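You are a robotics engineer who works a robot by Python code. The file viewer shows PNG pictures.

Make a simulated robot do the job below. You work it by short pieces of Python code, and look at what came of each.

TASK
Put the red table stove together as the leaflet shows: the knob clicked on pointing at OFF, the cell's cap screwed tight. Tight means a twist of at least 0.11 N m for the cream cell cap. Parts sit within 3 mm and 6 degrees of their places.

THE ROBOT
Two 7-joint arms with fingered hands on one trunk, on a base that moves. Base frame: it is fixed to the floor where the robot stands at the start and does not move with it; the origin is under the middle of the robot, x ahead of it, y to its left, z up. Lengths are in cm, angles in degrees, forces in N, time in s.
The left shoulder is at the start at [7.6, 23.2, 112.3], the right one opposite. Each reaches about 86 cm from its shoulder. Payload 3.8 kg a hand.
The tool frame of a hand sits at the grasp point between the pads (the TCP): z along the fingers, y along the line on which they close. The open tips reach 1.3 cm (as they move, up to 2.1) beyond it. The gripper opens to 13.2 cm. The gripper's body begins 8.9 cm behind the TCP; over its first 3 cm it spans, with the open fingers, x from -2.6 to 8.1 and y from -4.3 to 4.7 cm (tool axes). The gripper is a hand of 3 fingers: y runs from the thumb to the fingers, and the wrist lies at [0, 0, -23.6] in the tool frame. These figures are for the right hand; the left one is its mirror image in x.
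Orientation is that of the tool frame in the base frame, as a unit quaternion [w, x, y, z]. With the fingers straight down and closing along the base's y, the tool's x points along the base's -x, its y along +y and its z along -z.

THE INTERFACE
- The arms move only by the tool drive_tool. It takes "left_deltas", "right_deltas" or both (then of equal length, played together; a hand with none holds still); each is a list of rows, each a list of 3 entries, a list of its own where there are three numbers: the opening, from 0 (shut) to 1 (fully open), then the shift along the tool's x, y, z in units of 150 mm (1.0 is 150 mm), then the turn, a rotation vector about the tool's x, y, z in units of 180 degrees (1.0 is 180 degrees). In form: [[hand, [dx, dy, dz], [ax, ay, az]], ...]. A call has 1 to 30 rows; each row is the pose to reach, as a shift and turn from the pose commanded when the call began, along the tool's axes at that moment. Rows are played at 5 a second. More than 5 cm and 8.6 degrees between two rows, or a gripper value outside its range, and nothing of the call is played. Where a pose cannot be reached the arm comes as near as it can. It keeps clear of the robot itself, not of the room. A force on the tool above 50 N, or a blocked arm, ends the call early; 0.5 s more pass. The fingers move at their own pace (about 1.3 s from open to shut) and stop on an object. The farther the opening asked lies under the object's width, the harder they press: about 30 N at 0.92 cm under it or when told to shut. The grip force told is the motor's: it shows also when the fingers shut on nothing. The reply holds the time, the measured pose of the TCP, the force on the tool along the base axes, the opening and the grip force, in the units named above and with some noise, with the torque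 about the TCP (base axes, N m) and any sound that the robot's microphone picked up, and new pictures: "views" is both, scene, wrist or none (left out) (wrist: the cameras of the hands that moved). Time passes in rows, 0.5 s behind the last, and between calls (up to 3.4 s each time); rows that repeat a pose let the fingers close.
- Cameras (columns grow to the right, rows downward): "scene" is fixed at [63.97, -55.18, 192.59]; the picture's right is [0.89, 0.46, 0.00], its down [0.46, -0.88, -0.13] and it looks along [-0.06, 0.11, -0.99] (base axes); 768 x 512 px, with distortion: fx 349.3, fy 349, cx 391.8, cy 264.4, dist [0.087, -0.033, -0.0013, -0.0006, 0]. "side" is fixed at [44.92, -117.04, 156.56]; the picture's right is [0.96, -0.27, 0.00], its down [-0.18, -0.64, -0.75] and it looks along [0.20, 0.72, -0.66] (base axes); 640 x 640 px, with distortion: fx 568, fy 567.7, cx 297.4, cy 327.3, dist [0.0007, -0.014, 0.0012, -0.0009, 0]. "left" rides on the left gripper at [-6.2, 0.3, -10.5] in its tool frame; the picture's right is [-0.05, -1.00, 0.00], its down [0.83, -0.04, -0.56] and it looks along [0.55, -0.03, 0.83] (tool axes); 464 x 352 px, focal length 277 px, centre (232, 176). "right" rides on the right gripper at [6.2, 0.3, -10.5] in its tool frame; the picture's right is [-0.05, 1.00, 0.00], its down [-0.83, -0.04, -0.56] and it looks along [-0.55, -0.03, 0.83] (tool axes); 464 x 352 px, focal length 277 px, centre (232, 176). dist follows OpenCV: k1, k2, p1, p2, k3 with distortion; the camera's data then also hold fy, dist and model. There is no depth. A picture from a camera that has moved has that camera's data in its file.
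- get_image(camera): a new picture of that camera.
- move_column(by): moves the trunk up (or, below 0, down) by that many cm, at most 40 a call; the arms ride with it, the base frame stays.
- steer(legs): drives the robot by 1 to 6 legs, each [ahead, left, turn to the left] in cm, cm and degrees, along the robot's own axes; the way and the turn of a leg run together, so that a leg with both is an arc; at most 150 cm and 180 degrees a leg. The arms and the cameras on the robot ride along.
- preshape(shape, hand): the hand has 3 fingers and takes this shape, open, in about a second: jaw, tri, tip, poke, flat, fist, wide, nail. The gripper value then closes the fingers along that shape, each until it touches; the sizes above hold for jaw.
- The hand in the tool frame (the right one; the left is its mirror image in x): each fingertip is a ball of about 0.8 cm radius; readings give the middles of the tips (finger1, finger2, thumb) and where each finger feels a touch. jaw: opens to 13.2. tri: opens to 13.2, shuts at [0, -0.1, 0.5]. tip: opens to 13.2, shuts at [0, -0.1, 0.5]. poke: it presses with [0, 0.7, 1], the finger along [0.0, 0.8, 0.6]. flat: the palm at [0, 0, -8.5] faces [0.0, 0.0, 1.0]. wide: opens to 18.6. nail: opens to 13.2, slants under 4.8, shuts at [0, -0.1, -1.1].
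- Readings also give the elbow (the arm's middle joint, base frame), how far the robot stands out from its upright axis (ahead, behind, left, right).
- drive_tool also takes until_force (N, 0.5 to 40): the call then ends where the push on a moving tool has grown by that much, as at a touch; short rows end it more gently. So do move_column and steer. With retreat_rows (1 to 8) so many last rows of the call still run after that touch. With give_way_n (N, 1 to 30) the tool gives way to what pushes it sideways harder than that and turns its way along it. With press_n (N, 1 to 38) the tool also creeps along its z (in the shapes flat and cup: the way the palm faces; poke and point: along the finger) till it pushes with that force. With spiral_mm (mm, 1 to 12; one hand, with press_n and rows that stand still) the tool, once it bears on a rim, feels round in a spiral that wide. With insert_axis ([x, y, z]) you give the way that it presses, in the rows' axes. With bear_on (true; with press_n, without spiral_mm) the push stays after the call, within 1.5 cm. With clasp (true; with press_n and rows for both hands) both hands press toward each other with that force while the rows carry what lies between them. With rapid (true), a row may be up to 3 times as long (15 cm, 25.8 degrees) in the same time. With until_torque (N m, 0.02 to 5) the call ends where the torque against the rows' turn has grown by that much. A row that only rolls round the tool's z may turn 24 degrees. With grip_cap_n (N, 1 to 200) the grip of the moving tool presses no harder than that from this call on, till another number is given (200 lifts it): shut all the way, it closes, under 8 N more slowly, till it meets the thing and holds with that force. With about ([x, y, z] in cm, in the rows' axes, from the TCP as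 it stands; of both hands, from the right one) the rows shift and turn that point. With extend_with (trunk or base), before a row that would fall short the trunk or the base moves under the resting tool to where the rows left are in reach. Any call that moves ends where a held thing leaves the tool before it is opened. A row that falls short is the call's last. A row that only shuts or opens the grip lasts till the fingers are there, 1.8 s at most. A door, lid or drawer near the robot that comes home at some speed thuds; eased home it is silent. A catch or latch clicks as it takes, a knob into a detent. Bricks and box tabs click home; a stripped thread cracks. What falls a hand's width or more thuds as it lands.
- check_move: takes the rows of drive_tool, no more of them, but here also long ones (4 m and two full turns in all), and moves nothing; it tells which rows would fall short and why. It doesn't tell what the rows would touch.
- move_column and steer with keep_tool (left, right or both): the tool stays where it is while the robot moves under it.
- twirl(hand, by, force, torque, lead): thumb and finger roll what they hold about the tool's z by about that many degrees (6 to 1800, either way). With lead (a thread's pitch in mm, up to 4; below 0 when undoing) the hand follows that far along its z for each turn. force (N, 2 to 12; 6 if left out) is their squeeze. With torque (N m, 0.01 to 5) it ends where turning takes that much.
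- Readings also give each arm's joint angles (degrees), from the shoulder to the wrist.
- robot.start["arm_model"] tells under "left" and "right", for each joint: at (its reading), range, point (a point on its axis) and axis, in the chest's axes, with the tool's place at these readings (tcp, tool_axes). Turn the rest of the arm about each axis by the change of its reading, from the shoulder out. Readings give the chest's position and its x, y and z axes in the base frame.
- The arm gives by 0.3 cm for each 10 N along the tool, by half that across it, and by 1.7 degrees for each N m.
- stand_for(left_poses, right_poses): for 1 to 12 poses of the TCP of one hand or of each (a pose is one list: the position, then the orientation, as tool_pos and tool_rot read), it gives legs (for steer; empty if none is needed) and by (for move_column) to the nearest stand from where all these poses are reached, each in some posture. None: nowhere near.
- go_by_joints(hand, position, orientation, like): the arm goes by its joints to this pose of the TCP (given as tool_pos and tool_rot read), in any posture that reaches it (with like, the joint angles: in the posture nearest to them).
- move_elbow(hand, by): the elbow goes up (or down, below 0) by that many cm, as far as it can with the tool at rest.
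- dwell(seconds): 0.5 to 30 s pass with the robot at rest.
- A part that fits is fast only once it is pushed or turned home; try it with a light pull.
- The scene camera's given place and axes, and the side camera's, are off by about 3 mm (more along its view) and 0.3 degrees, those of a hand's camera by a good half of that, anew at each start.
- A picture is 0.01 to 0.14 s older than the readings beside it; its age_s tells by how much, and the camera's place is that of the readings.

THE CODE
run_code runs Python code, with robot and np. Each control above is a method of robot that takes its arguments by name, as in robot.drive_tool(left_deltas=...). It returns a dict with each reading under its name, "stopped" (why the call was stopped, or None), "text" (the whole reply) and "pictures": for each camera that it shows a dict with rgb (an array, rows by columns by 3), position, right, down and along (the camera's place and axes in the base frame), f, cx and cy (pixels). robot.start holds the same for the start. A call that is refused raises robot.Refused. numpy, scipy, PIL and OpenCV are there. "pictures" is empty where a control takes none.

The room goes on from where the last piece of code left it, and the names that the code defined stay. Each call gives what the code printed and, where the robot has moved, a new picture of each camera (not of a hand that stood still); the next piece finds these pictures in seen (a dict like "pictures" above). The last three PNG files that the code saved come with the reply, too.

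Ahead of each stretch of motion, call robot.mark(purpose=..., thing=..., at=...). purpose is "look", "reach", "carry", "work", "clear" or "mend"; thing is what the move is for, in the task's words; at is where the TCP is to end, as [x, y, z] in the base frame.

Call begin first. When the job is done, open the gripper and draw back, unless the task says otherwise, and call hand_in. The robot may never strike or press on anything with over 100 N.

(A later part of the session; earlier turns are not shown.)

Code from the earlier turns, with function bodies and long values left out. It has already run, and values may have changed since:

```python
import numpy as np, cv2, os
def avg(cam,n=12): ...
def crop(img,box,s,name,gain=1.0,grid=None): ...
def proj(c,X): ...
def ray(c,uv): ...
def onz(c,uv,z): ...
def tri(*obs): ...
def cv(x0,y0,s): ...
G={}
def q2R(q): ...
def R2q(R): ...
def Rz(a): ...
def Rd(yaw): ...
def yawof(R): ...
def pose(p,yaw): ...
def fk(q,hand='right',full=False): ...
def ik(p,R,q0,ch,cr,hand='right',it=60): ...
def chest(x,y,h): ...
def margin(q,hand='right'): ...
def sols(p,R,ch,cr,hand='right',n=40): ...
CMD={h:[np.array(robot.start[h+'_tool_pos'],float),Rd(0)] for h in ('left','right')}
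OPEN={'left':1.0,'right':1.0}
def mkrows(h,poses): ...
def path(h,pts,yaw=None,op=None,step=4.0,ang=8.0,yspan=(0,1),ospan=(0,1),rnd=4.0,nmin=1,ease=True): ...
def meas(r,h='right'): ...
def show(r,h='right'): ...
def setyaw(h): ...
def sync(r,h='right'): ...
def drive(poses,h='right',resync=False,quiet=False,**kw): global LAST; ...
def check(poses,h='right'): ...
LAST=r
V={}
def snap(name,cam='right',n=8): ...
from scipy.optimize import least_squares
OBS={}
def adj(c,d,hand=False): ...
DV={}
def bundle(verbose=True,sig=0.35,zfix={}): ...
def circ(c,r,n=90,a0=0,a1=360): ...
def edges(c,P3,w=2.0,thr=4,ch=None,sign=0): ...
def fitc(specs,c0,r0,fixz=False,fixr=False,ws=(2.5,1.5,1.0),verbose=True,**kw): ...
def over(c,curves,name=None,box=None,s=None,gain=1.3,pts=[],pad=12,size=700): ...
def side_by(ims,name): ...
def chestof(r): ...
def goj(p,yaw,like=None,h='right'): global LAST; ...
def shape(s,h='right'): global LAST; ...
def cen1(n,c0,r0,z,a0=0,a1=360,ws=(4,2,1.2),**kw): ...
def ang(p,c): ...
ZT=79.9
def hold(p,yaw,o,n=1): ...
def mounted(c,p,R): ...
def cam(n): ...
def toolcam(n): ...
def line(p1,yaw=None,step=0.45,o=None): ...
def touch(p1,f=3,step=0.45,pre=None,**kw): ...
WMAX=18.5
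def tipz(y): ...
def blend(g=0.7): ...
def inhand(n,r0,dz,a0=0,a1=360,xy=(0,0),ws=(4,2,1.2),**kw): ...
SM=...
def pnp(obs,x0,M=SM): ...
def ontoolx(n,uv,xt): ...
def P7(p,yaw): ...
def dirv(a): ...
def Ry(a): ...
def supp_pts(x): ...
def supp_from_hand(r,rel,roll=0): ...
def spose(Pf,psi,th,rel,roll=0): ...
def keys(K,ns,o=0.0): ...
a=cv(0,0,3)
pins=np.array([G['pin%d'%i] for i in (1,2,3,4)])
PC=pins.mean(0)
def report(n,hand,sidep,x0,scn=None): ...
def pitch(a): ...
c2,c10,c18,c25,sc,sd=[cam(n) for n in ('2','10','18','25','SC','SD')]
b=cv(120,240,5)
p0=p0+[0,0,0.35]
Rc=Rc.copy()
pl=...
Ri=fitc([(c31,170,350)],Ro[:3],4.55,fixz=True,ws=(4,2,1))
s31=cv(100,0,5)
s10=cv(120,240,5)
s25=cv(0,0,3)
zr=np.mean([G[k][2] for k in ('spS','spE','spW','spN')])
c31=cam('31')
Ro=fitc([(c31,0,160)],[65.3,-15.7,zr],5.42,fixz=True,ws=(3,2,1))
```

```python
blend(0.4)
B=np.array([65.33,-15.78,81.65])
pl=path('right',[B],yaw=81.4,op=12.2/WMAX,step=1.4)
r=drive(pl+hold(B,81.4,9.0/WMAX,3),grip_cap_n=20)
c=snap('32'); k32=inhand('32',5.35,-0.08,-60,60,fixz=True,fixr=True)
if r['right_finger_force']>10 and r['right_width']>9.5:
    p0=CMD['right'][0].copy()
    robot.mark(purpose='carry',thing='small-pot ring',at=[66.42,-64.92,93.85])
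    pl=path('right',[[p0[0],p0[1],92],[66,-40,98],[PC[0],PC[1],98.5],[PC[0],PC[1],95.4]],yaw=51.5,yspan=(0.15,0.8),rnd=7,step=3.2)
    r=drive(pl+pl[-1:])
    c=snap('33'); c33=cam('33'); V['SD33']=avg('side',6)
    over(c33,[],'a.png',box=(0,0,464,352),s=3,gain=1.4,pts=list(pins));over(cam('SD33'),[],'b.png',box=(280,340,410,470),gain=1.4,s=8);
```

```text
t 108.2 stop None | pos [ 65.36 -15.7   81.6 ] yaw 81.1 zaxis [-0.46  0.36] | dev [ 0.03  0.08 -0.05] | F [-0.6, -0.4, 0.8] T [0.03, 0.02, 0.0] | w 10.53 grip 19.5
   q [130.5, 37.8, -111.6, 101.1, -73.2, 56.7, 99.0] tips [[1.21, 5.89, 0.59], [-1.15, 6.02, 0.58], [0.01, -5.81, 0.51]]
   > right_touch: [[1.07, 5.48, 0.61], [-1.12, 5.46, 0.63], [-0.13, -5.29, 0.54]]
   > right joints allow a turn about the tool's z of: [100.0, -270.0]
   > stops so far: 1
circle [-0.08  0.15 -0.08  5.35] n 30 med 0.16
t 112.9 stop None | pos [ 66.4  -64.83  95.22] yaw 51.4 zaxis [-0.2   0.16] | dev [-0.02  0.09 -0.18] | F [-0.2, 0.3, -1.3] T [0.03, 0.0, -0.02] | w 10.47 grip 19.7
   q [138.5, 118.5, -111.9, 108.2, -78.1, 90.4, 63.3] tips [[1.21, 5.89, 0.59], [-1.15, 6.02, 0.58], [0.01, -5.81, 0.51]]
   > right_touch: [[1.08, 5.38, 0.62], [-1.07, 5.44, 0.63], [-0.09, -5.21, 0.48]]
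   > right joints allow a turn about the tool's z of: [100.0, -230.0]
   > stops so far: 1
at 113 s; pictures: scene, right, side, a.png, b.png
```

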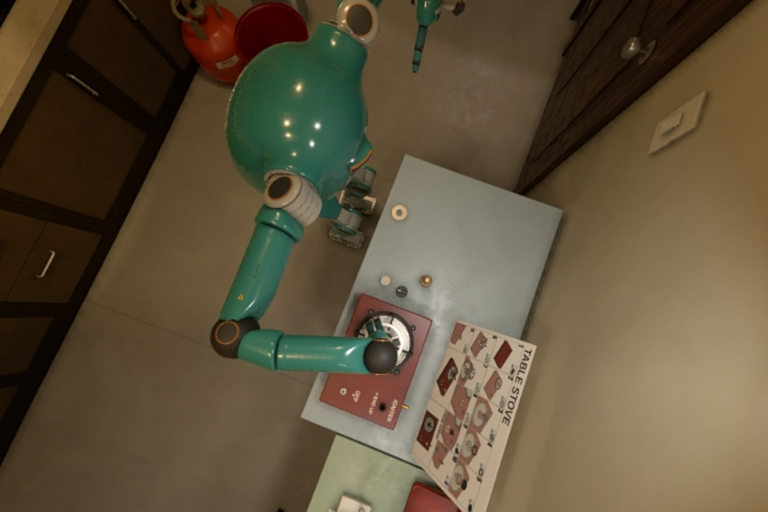

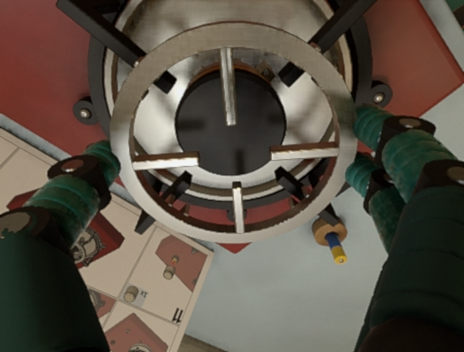

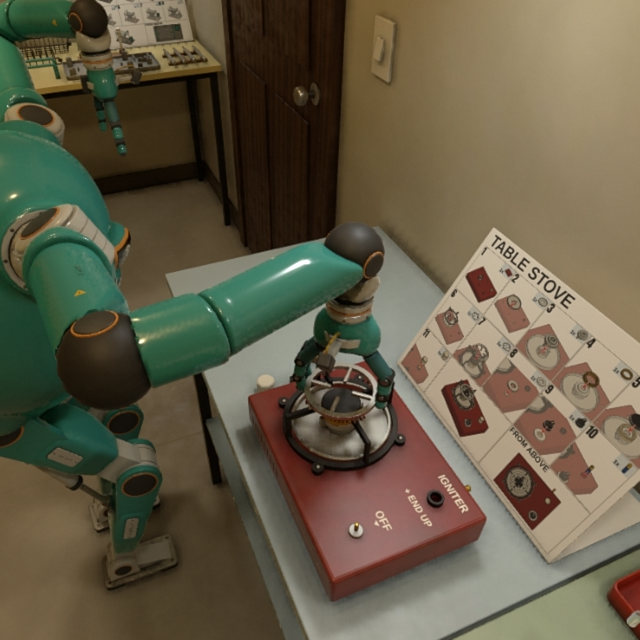

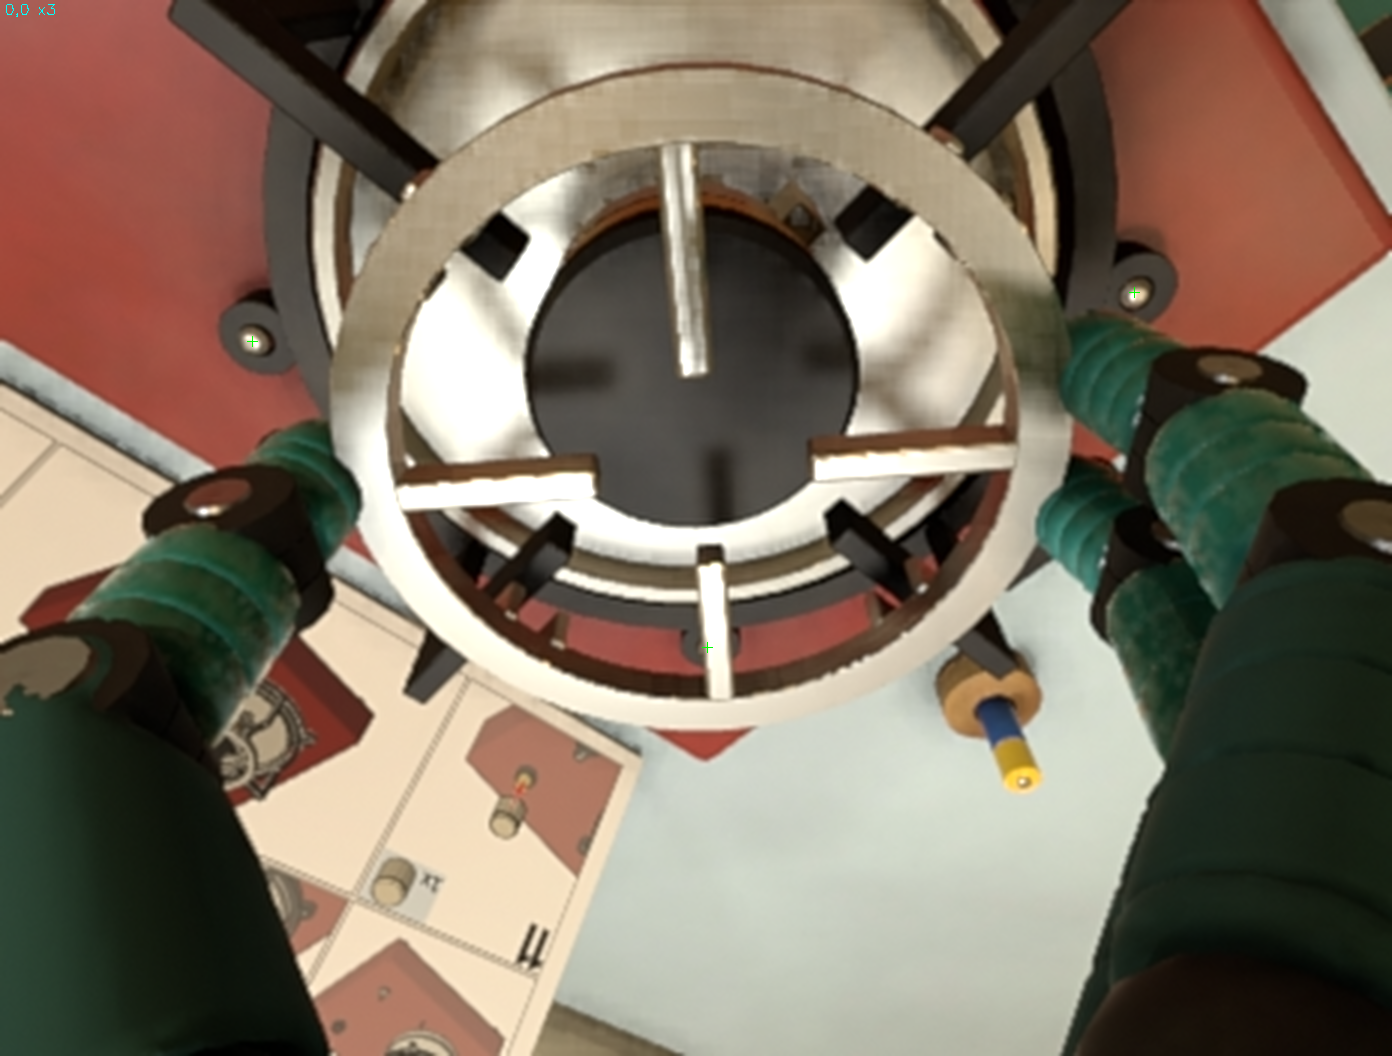

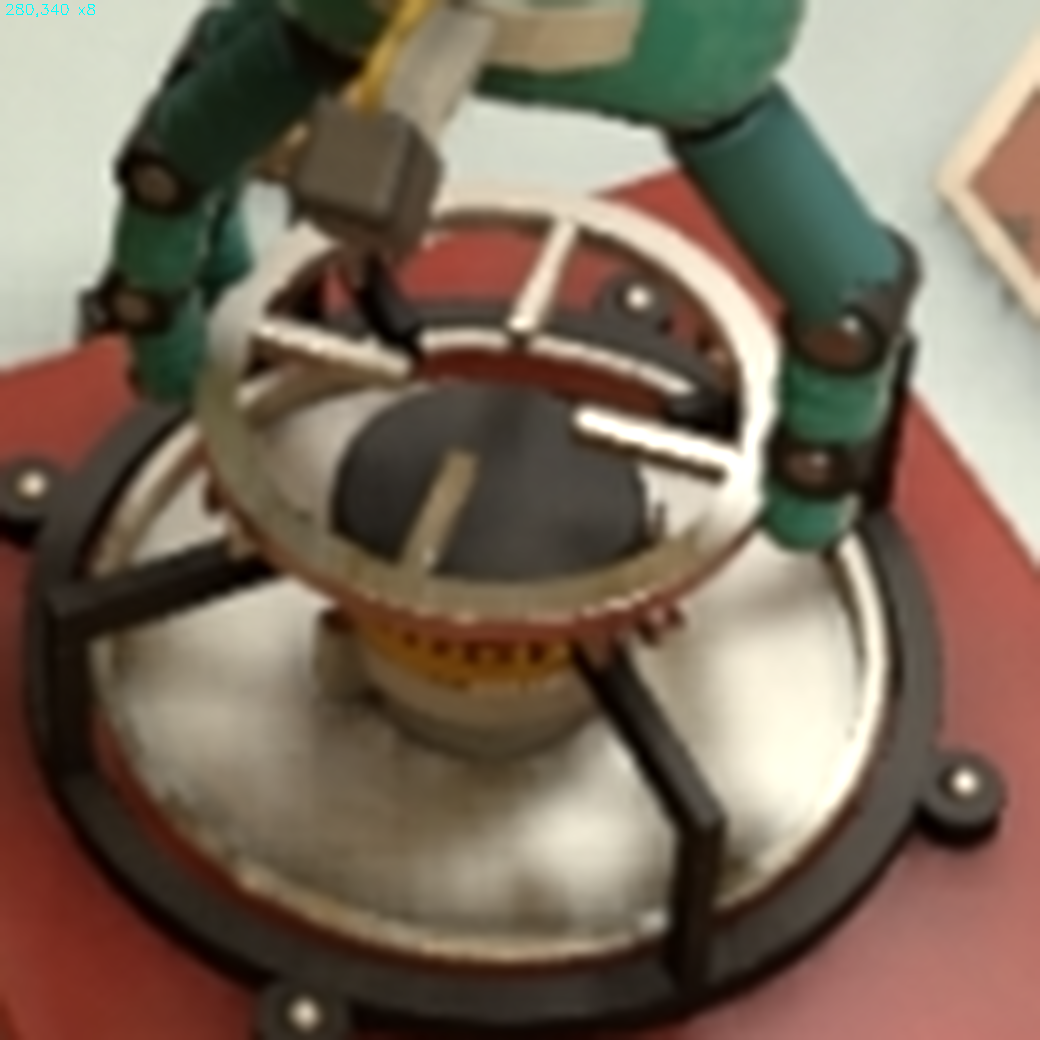

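```python
p,Rm=meas(LAST); c33=cam('33')
ro=fitc([(c33,-10,110),(c33,170,290)],p+[0,0.1,-0.08],5.35,fixr=True,ws=(3,2,1))
ri=fitc([(c33,170,290)],ro[:3],4.58,fixz=True,ws=(3,2,1))
zr=ro[2]; print(ang(onz(c33,a(720,697),zr),onz(c33,a(677,144),zr)),ang(onz(c33,a(400,499),zr),onz(c33,a(1014,456),zr)))
def armlines(cx,cy,yaw,z):
    out=[]
    for k in range(4):
        u=dirv(yaw+90*k); n=dirv(yaw+90*k+90)
        for sg in (-1,1): out.append(np.array([[cx,cy,z]+u*t+n*0.3*sg for t in np.linspace(3.7,8.8,18)]))
    return [np.vstack(out)]
g=np.clip(255*(V['33']['f32']/255)**0.6,0,255); cg=dict(c33); cg['f32']=g
over(cg,armlines(PC[0],PC[1],6.4,92.98)+[circ(ro[:3],5.35)],'a.png',box=(50,0,230,130),s=8,gain=1.2);
over(cg,armlines(PC[0],PC[1],6.4,92.98)+[circ(ro[:3],5.35)],'b.png',box=(230,0,410,130),s=8,gain=1.2);
over(cg,armlines(PC[0],PC[1],6.4,92.98)+[circ(ro[:3],5.35)],'c.png',box=(125,150,350,250),s=6,gain=1.2);
```

```text
circle [ 66.34 -64.68  95.05   5.35] n 53 med 0.16
circle [ 66.2  -64.83  95.05   4.4 ] n 26 med 0.26
(52.558788357125636, 9.08565212622301) (-37.097523479567926, 9.094830528627497)
at 113 s; pictures: a.png, b.png, c.png
```

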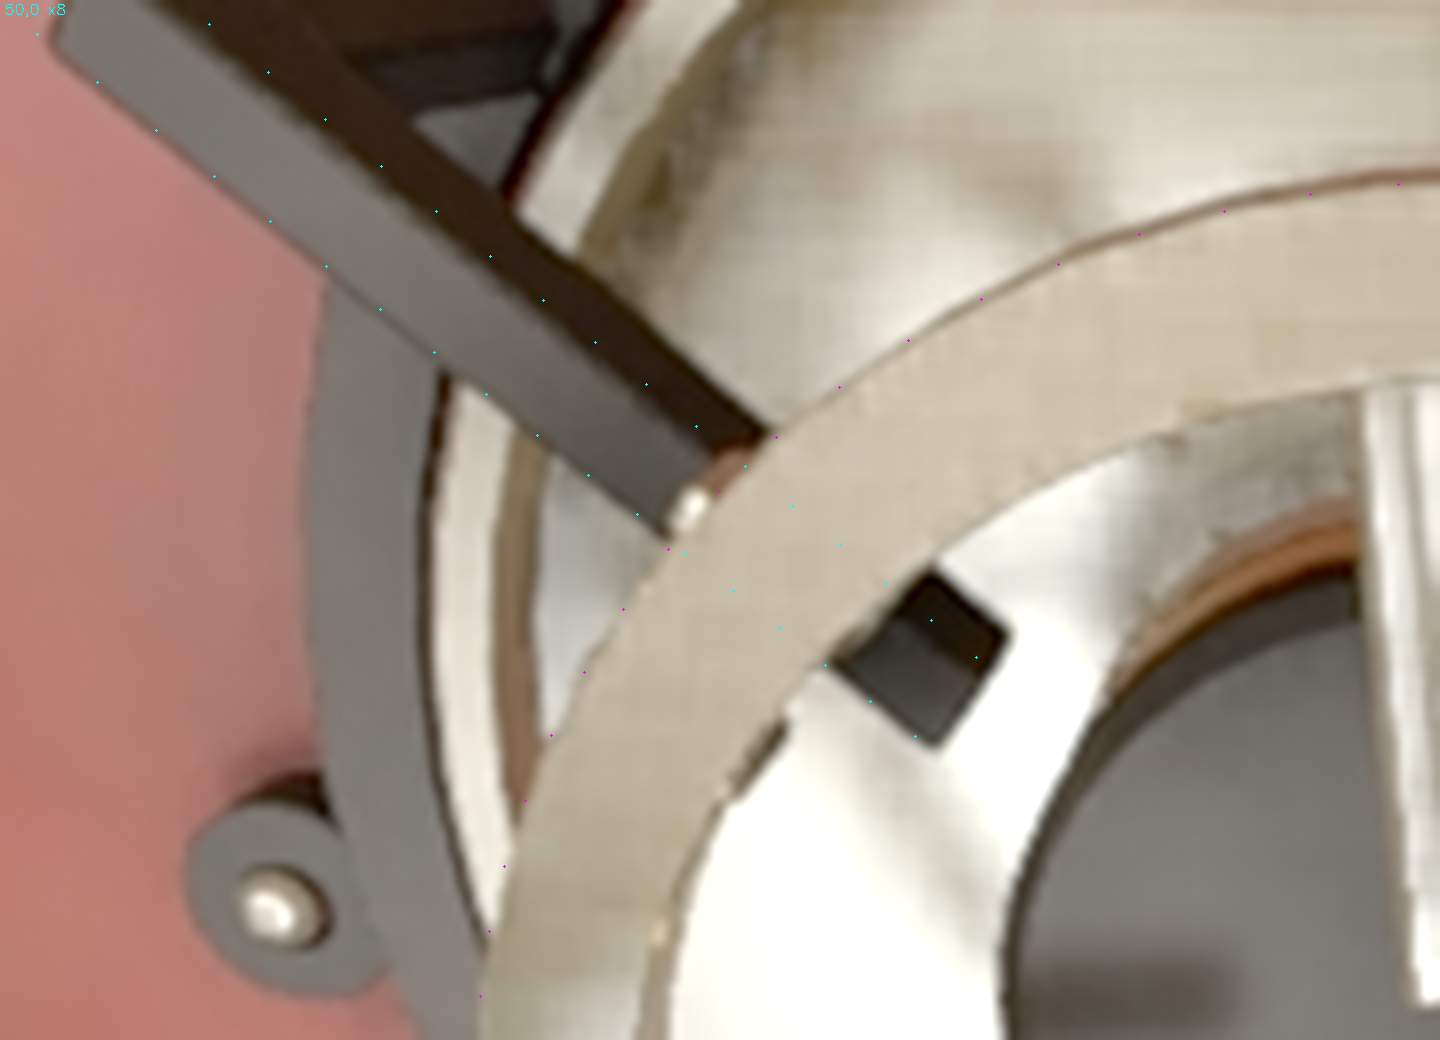

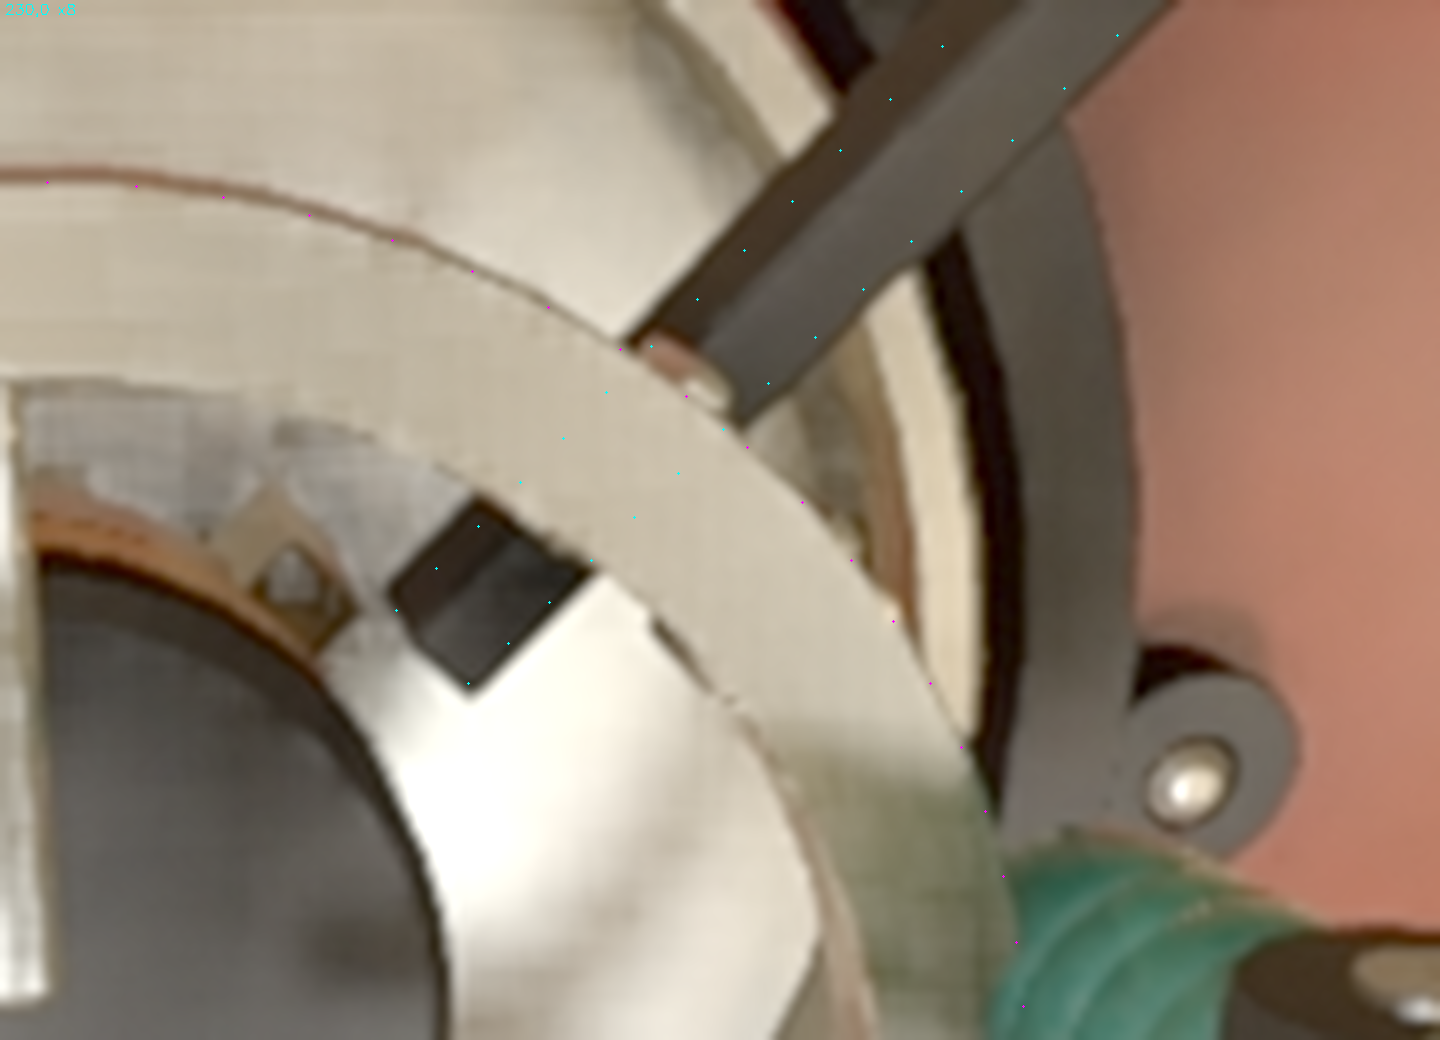

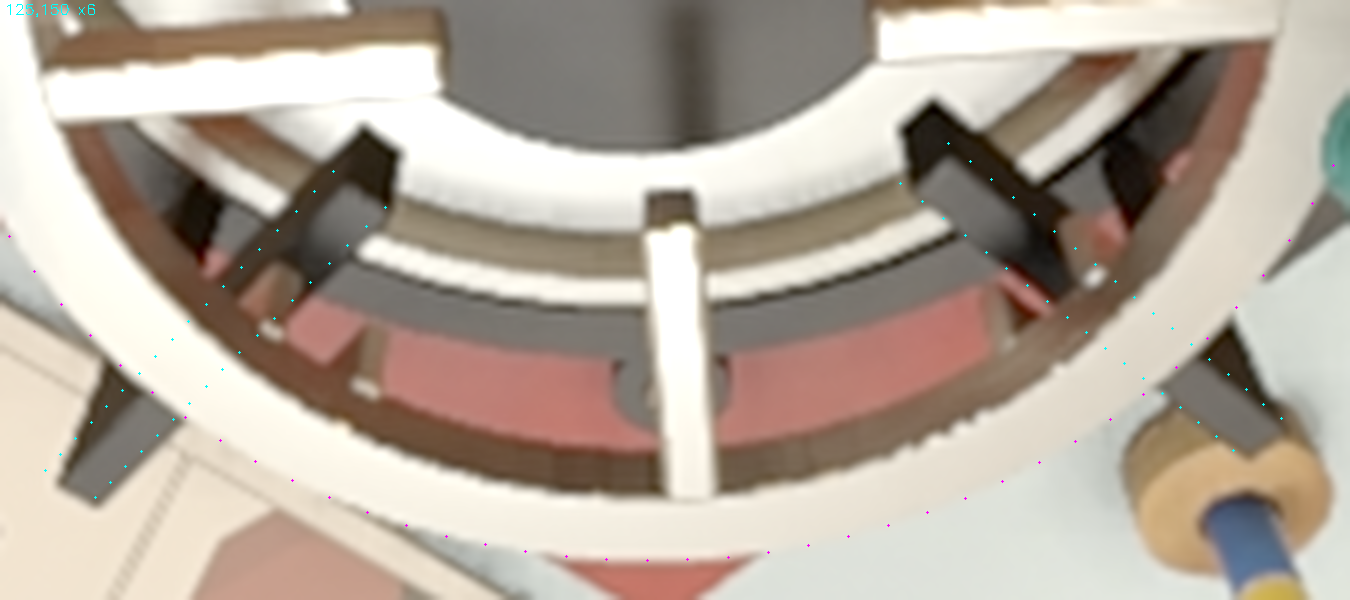

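```python
A_=cv(50,0,8);B_=cv(230,0,8);C_=cv(125,150,6)
obs=[('tipR',A_(958,717)),('tipN',B_(441,667)),('tipF',C_(368,196)),('outF',C_(80,494)),('tipL',C_(931,174)),('outL',C_(1268,444))]
def fit4(obs,M,x0,c):
    def res(x): return np.concatenate([proj(c,x[:3]+Rz(x[3])@(np.array(M[k])*[x[4],x[4],1] if k.startswith('tip') else np.array(M[k])))[0]-uv for k,uv in obs])
    s=least_squares(res,x0); print(s.x,np.abs(s.fun).max()); return s.x
sx=fit4(obs,SM,[66.42,-64.92,87.25,6.4,1],c33)
for k,uv in obs: print(k,onz(c33,uv,sx[2]+5.72))
RM={'tipA':[1.62,0,0],'tipB':[0,1.62,0],'tipC':[-1.62,0,0],'tipD':[0,-1.62,0],'A':[4.56,0,0],'B':[0,4.56,0],'C':[-4.56,0,0],'D':[0,-4.56,0]}
rx=fit4([('tipA',C_(671,228)),('A',C_(691,497)),('tipB',a(814,467)),('B',a(1014,456)),('tipC',a(693,376)),('C',a(677,144)),('tipD',a(594,486)),('D',a(400,499))],RM,[66.35,-64.7,95.1,52,1],c33)
```

```text
[ 66.42 -64.82  87.32   6.55   0.99] 0.4931365296993988
tipR [ 66.84 -68.48  93.04]
tipN [ 62.77 -65.23  93.04]
tipF [ 70.06 -64.43  93.04]
outF [ 75.15 -63.8   93.04]
tipL [ 66.01 -61.15  93.04]
outL [ 65.41 -56.04  93.04]
[ 66.31 -64.68  95.02  52.81   1.  ] 0.9512606573005087
at 113 s; pictures: none, as the robot has not moved
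```

```python
b=CMD['right'][0]+[0.10,-0.14,0]
r=touch([b[0],b[1],b[2]-1.9],4,step=0.25,pre=hold(b,50.3,OPEN['right'],2))
c=snap('34'); c34=cam('34'); V['SD34']=avg('side',6)
over(c34,[],'a.png',box=(60,0,400,260),s=4,gain=1.5,pts=list(pins));over(cam('SD34'),[],'b.png',box=(290,360,400,460),gain=1.4,s=10);
ro=fitc([(c34,-10,110),(c34,170,290)],meas(r)[0]+[0,0.1,-0.15],5.35,fixr=True,ws=(3,2,1))
```

```text
t 115.3 stop stopped in row 9 (right hand): the force on the tool changed by as much as was asked; the commanded pose now lies on the row's line, as far along as the tool got | pos [ 66.4  -65.12  94.03] yaw 50.2 zaxis [-0.04  0.36] | dev [-0.12 -0.06  0.53] | F [-0.2, -0.7, 1.1] T [0.02, 0.04, -0.01] | w 10.44 grip 20.4
   q [136.9, 118.4, -112.5, 108.2, -78.4, 88.3, 64.2] tips [[1.19, 5.97, 0.57], [-1.15, 6.02, 0.58], [-0.06, -5.68, 0.48]]
   > right_touch: [[1.1, 5.34, 0.58], [-1.09, 5.53, 0.64], [-0.15, -5.22, 0.48]]
   > right joints allow a turn about the tool's z of: [100.0, -230.0]
   > stops so far: 1
   > stopped in row 9 (right hand): the force on the tool changed by as much as was asked; the commanded pose now lies on the row's line, as far along as the tool got
circle [ 66.3  -64.92  93.91   5.35] n 53 med 0.16
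at 115 s; pictures: scene, right, side, a.png, b.png
```

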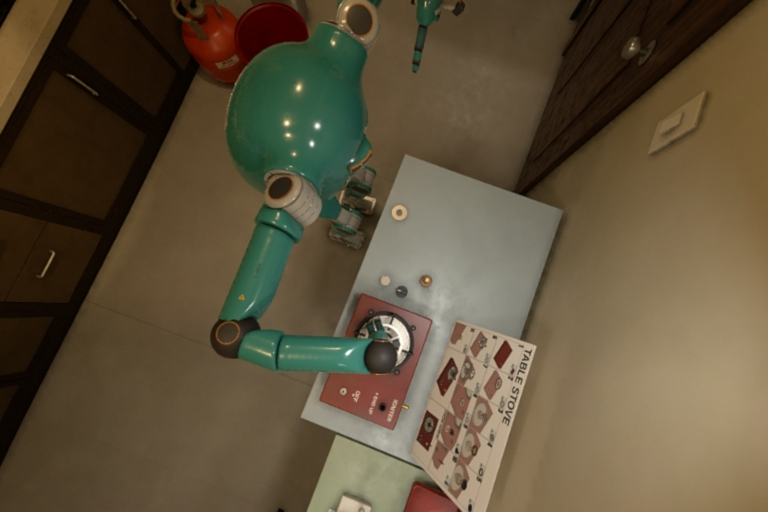

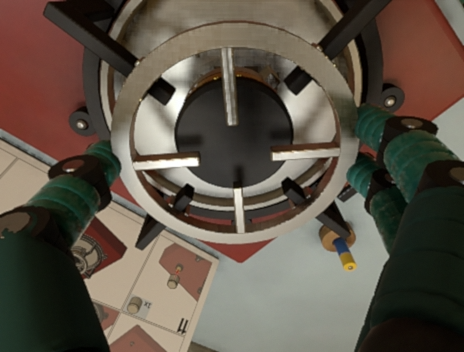

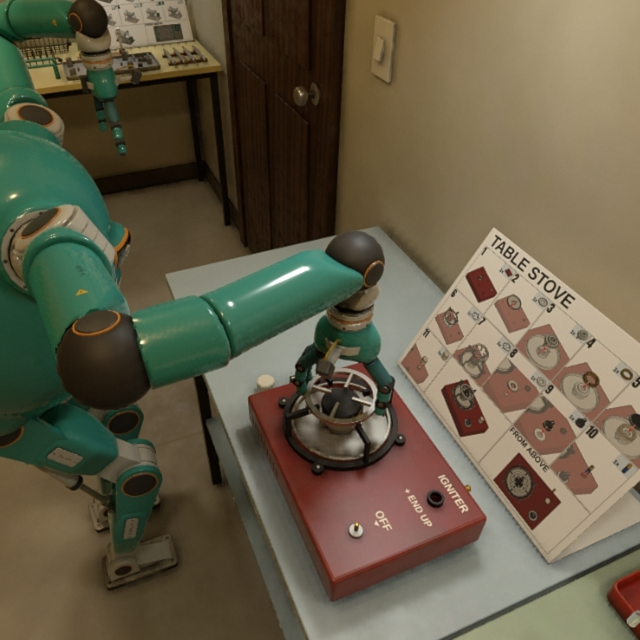

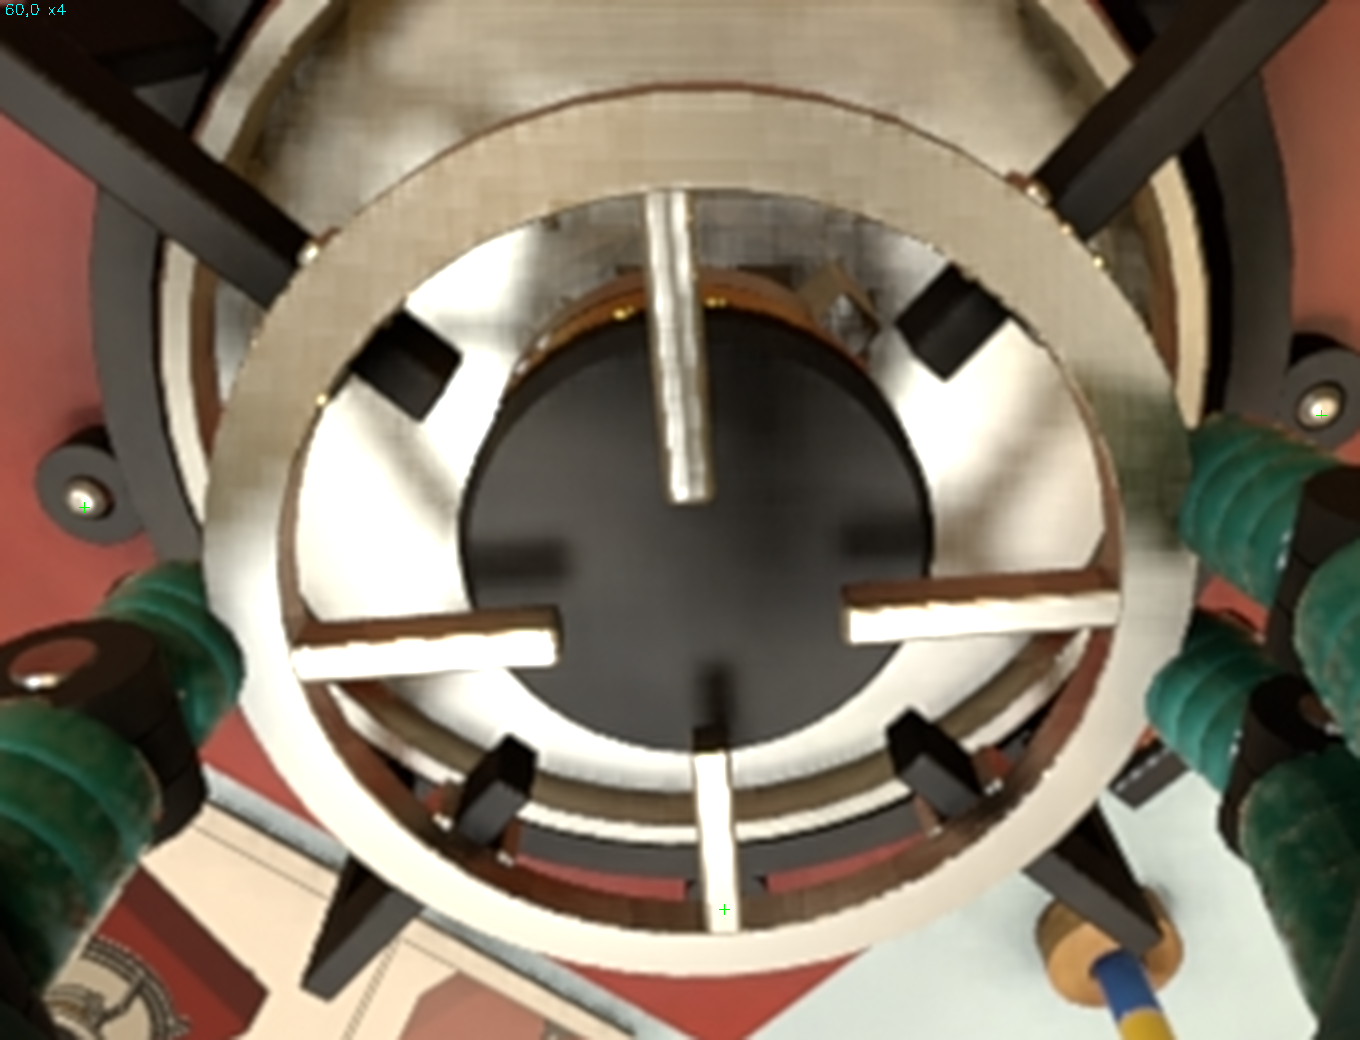

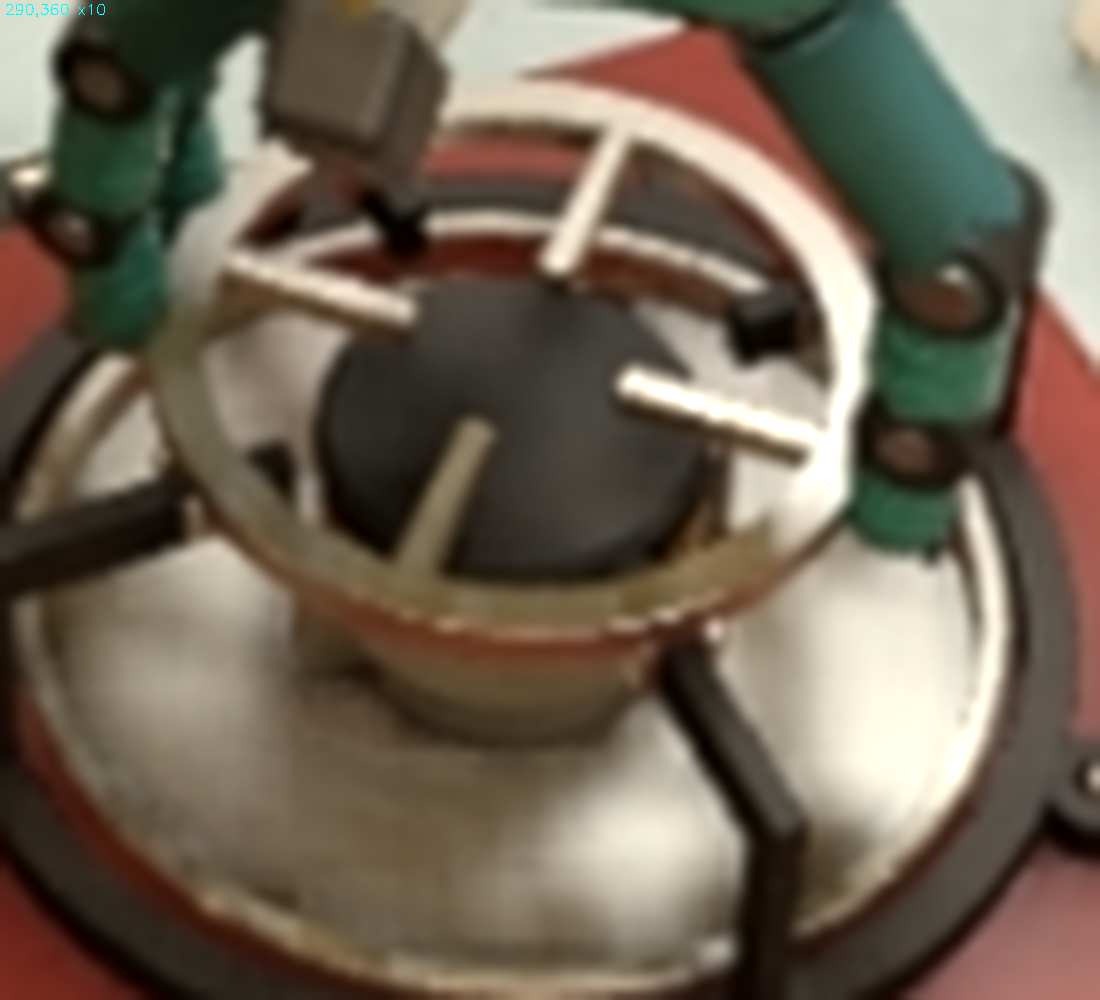

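```python
p0=CMD['right'][0].copy(); Z=G['bezel'].copy(); print(Z)
robot.mark(purpose='clear',thing='small-pot ring',at=[float(p0[0]),float(p0[1]),99])
r=drive(hold(p0,50.3,12.4/WMAX,1),quiet=True)
robot.mark(purpose='reach',thing='knob bezel',at=[float(Z[0]),float(Z[1]),81.1])
pl=path('right',[[p0[0],p0[1],99.5],[61,-45,97],[Z[0],Z[1],92],[Z[0],Z[1],83.5]],yaw=96,op=7.0/WMAX,yspan=(0.2,0.8),ospan=(0.3,0.8),rnd=7,step=3.8)
r=drive(pl)
c=snap('35'); c35=cam('35'); V['SD35']=avg('side',6); V['SC35']=avg('scene',6)
zo=fitc([(c35,0,190)],Z,2.57,fixz=True,ws=(4,2,1)); zi=fitc([(c35,0,360)],zo[:3],1.1,fixz=True,ws=(3,2,1))
over(c35,[circ(zo[:3],zo[3]),circ(zi[:3],zi[3]),circ([zo[0],zo[1],ZT],zo[3])],'a.png',gain=1.3,size=1000);
over(cam('SD35'),[],'b.png',box=(270,345,420,485),gain=1.3,s=7);
```

```text
[ 51.91 -26.51  80.19]
t 120.5 stop None | pos [ 51.76 -26.45  83.48] yaw 95.9 zaxis [ 0.09 -0.08] | dev [-0.15  0.06 -0.02] | F [-1.2, 0.7, 0.8] T [0.02, 0.0, 0.01] | w 7.02 grip 0.1
   q [130.3, 54.4, -107.9, 140.5, -92.3, 60.0, 113.4] tips [[1.2, 4.32, 0.53], [-1.23, 4.22, 0.59], [0.01, -4.4, 0.4]]
   > right joints allow a turn about the tool's z of: [60.0, -280.0]
   > stops so far: 1
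circle [ 51.77 -26.4   80.19   2.58] n 47 med 0.11
circle [ 51.78 -26.4   80.19   1.15] n 90 med 0.11
at 120 s; pictures: scene, right, side, a.png, b.png
```

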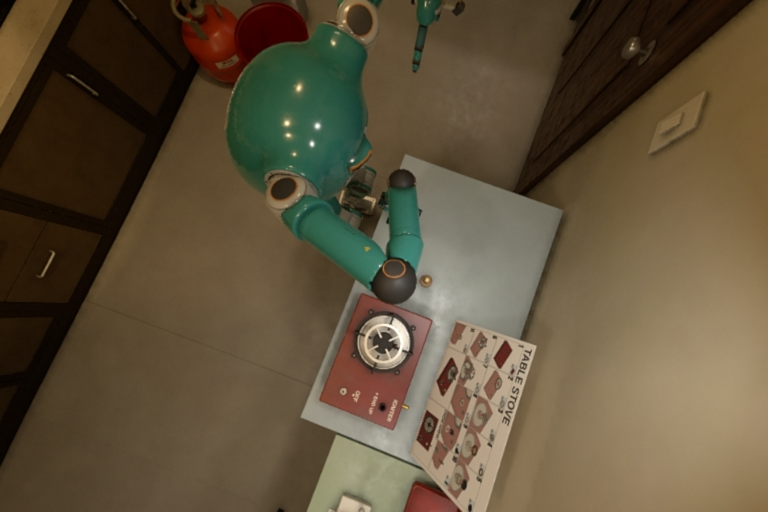

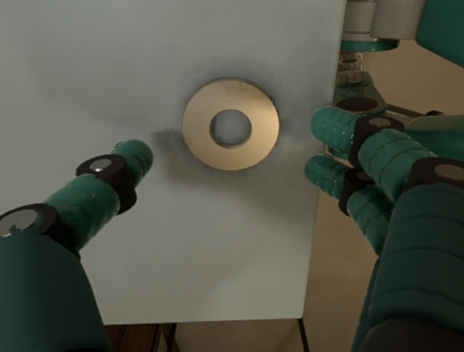

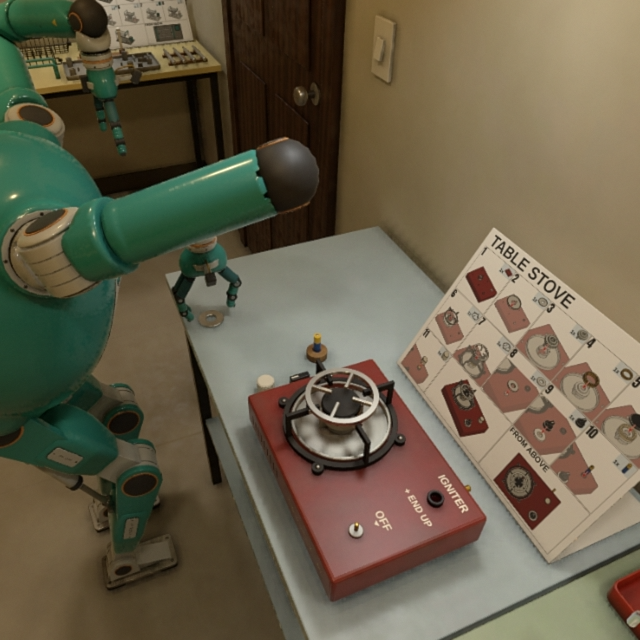

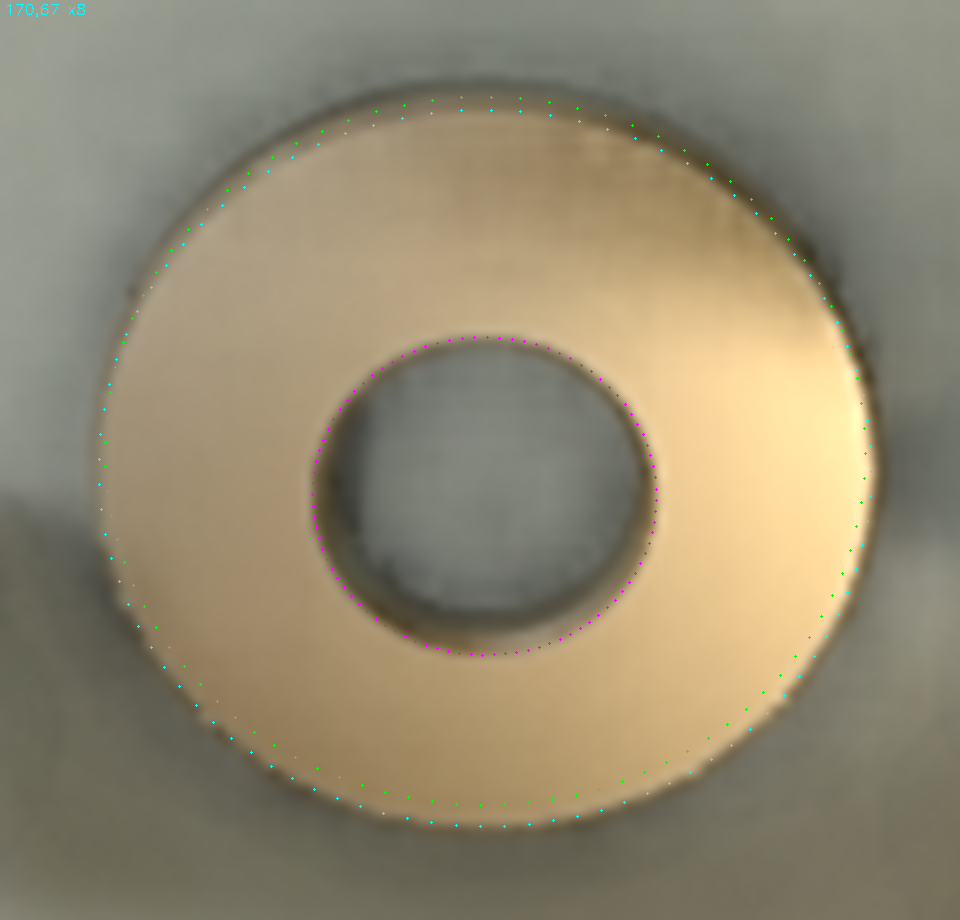

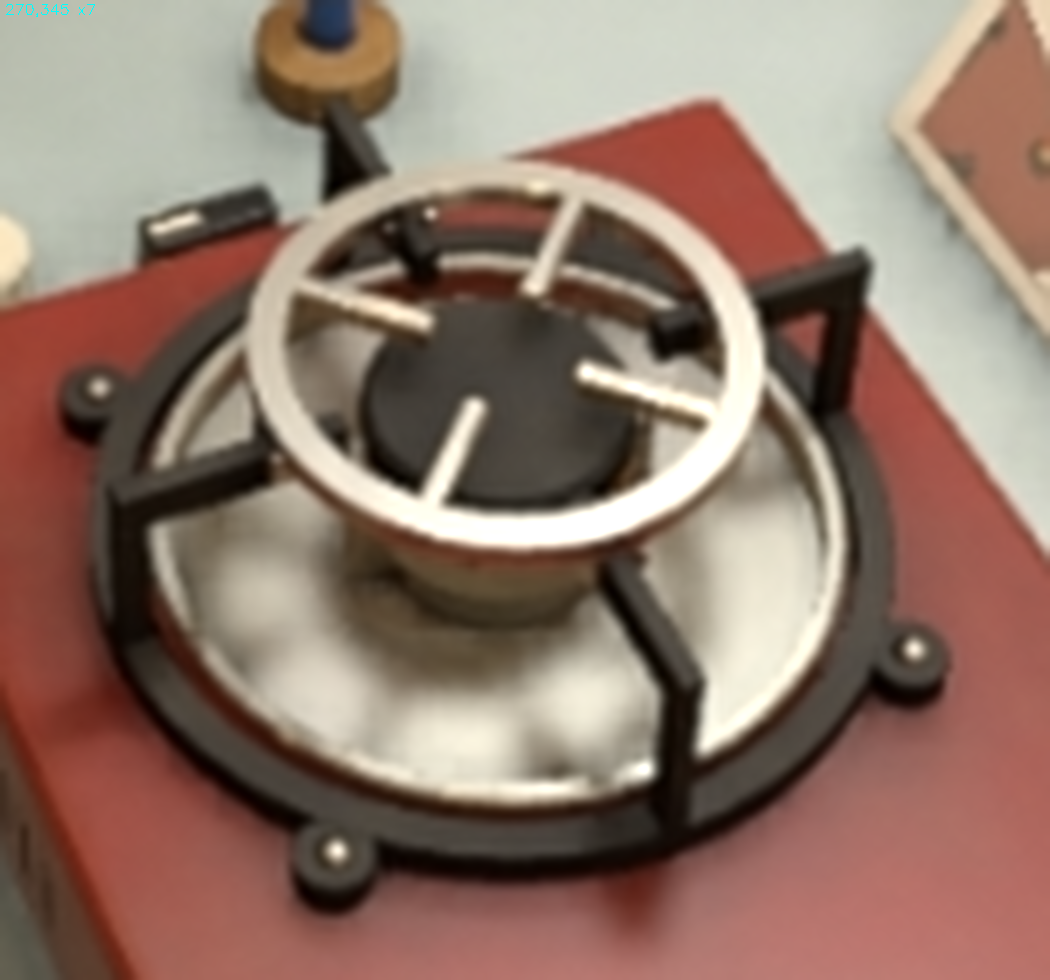

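```python
blend(0.6)
B=np.array([51.79,-26.49,81.3])
r=drive(path('right',[B],yaw=96,op=6.0/WMAX,step=0.9,ease=False),quiet=True)
r=drive(hold(B,96,6.0/WMAX,3)+hold(B,96,3.0/WMAX,3),press_n=4,grip_cap_n=12)
print(r.get('right_mean force'))
c=snap('36'); crop(V['36']['f32'],(110,60,370,240),5,'a.png',1.4);
```

```text
t 123.4 stop None | pos [ 51.88 -26.47  81.41] yaw 95.8 zaxis [0.08 0.09] | dev [0.09 0.02 0.11] | F [0.0, 0.3, 4.1] T [-0.01, 0.01, 0.0] | w 4.14 grip 5.3
   q [127.3, 52.9, -109.2, 139.7, -96.6, 59.4, 115.0] tips [[1.17, 2.96, 0.44], [-1.23, 2.9, 0.59], [-0.06, -2.78, 0.44]]
   > right_touch: [[0.96, 2.52, 1.05], [-1.02, 2.55, 1.01], [0.03, -2.26, 0.87]]
   > right joints allow a turn about the tool's z of: [60.0, -290.0]
   > stops so far: 1
[-0.24, -0.04, 4.2]
at 123 s; pictures: scene, right, side, a.png
```

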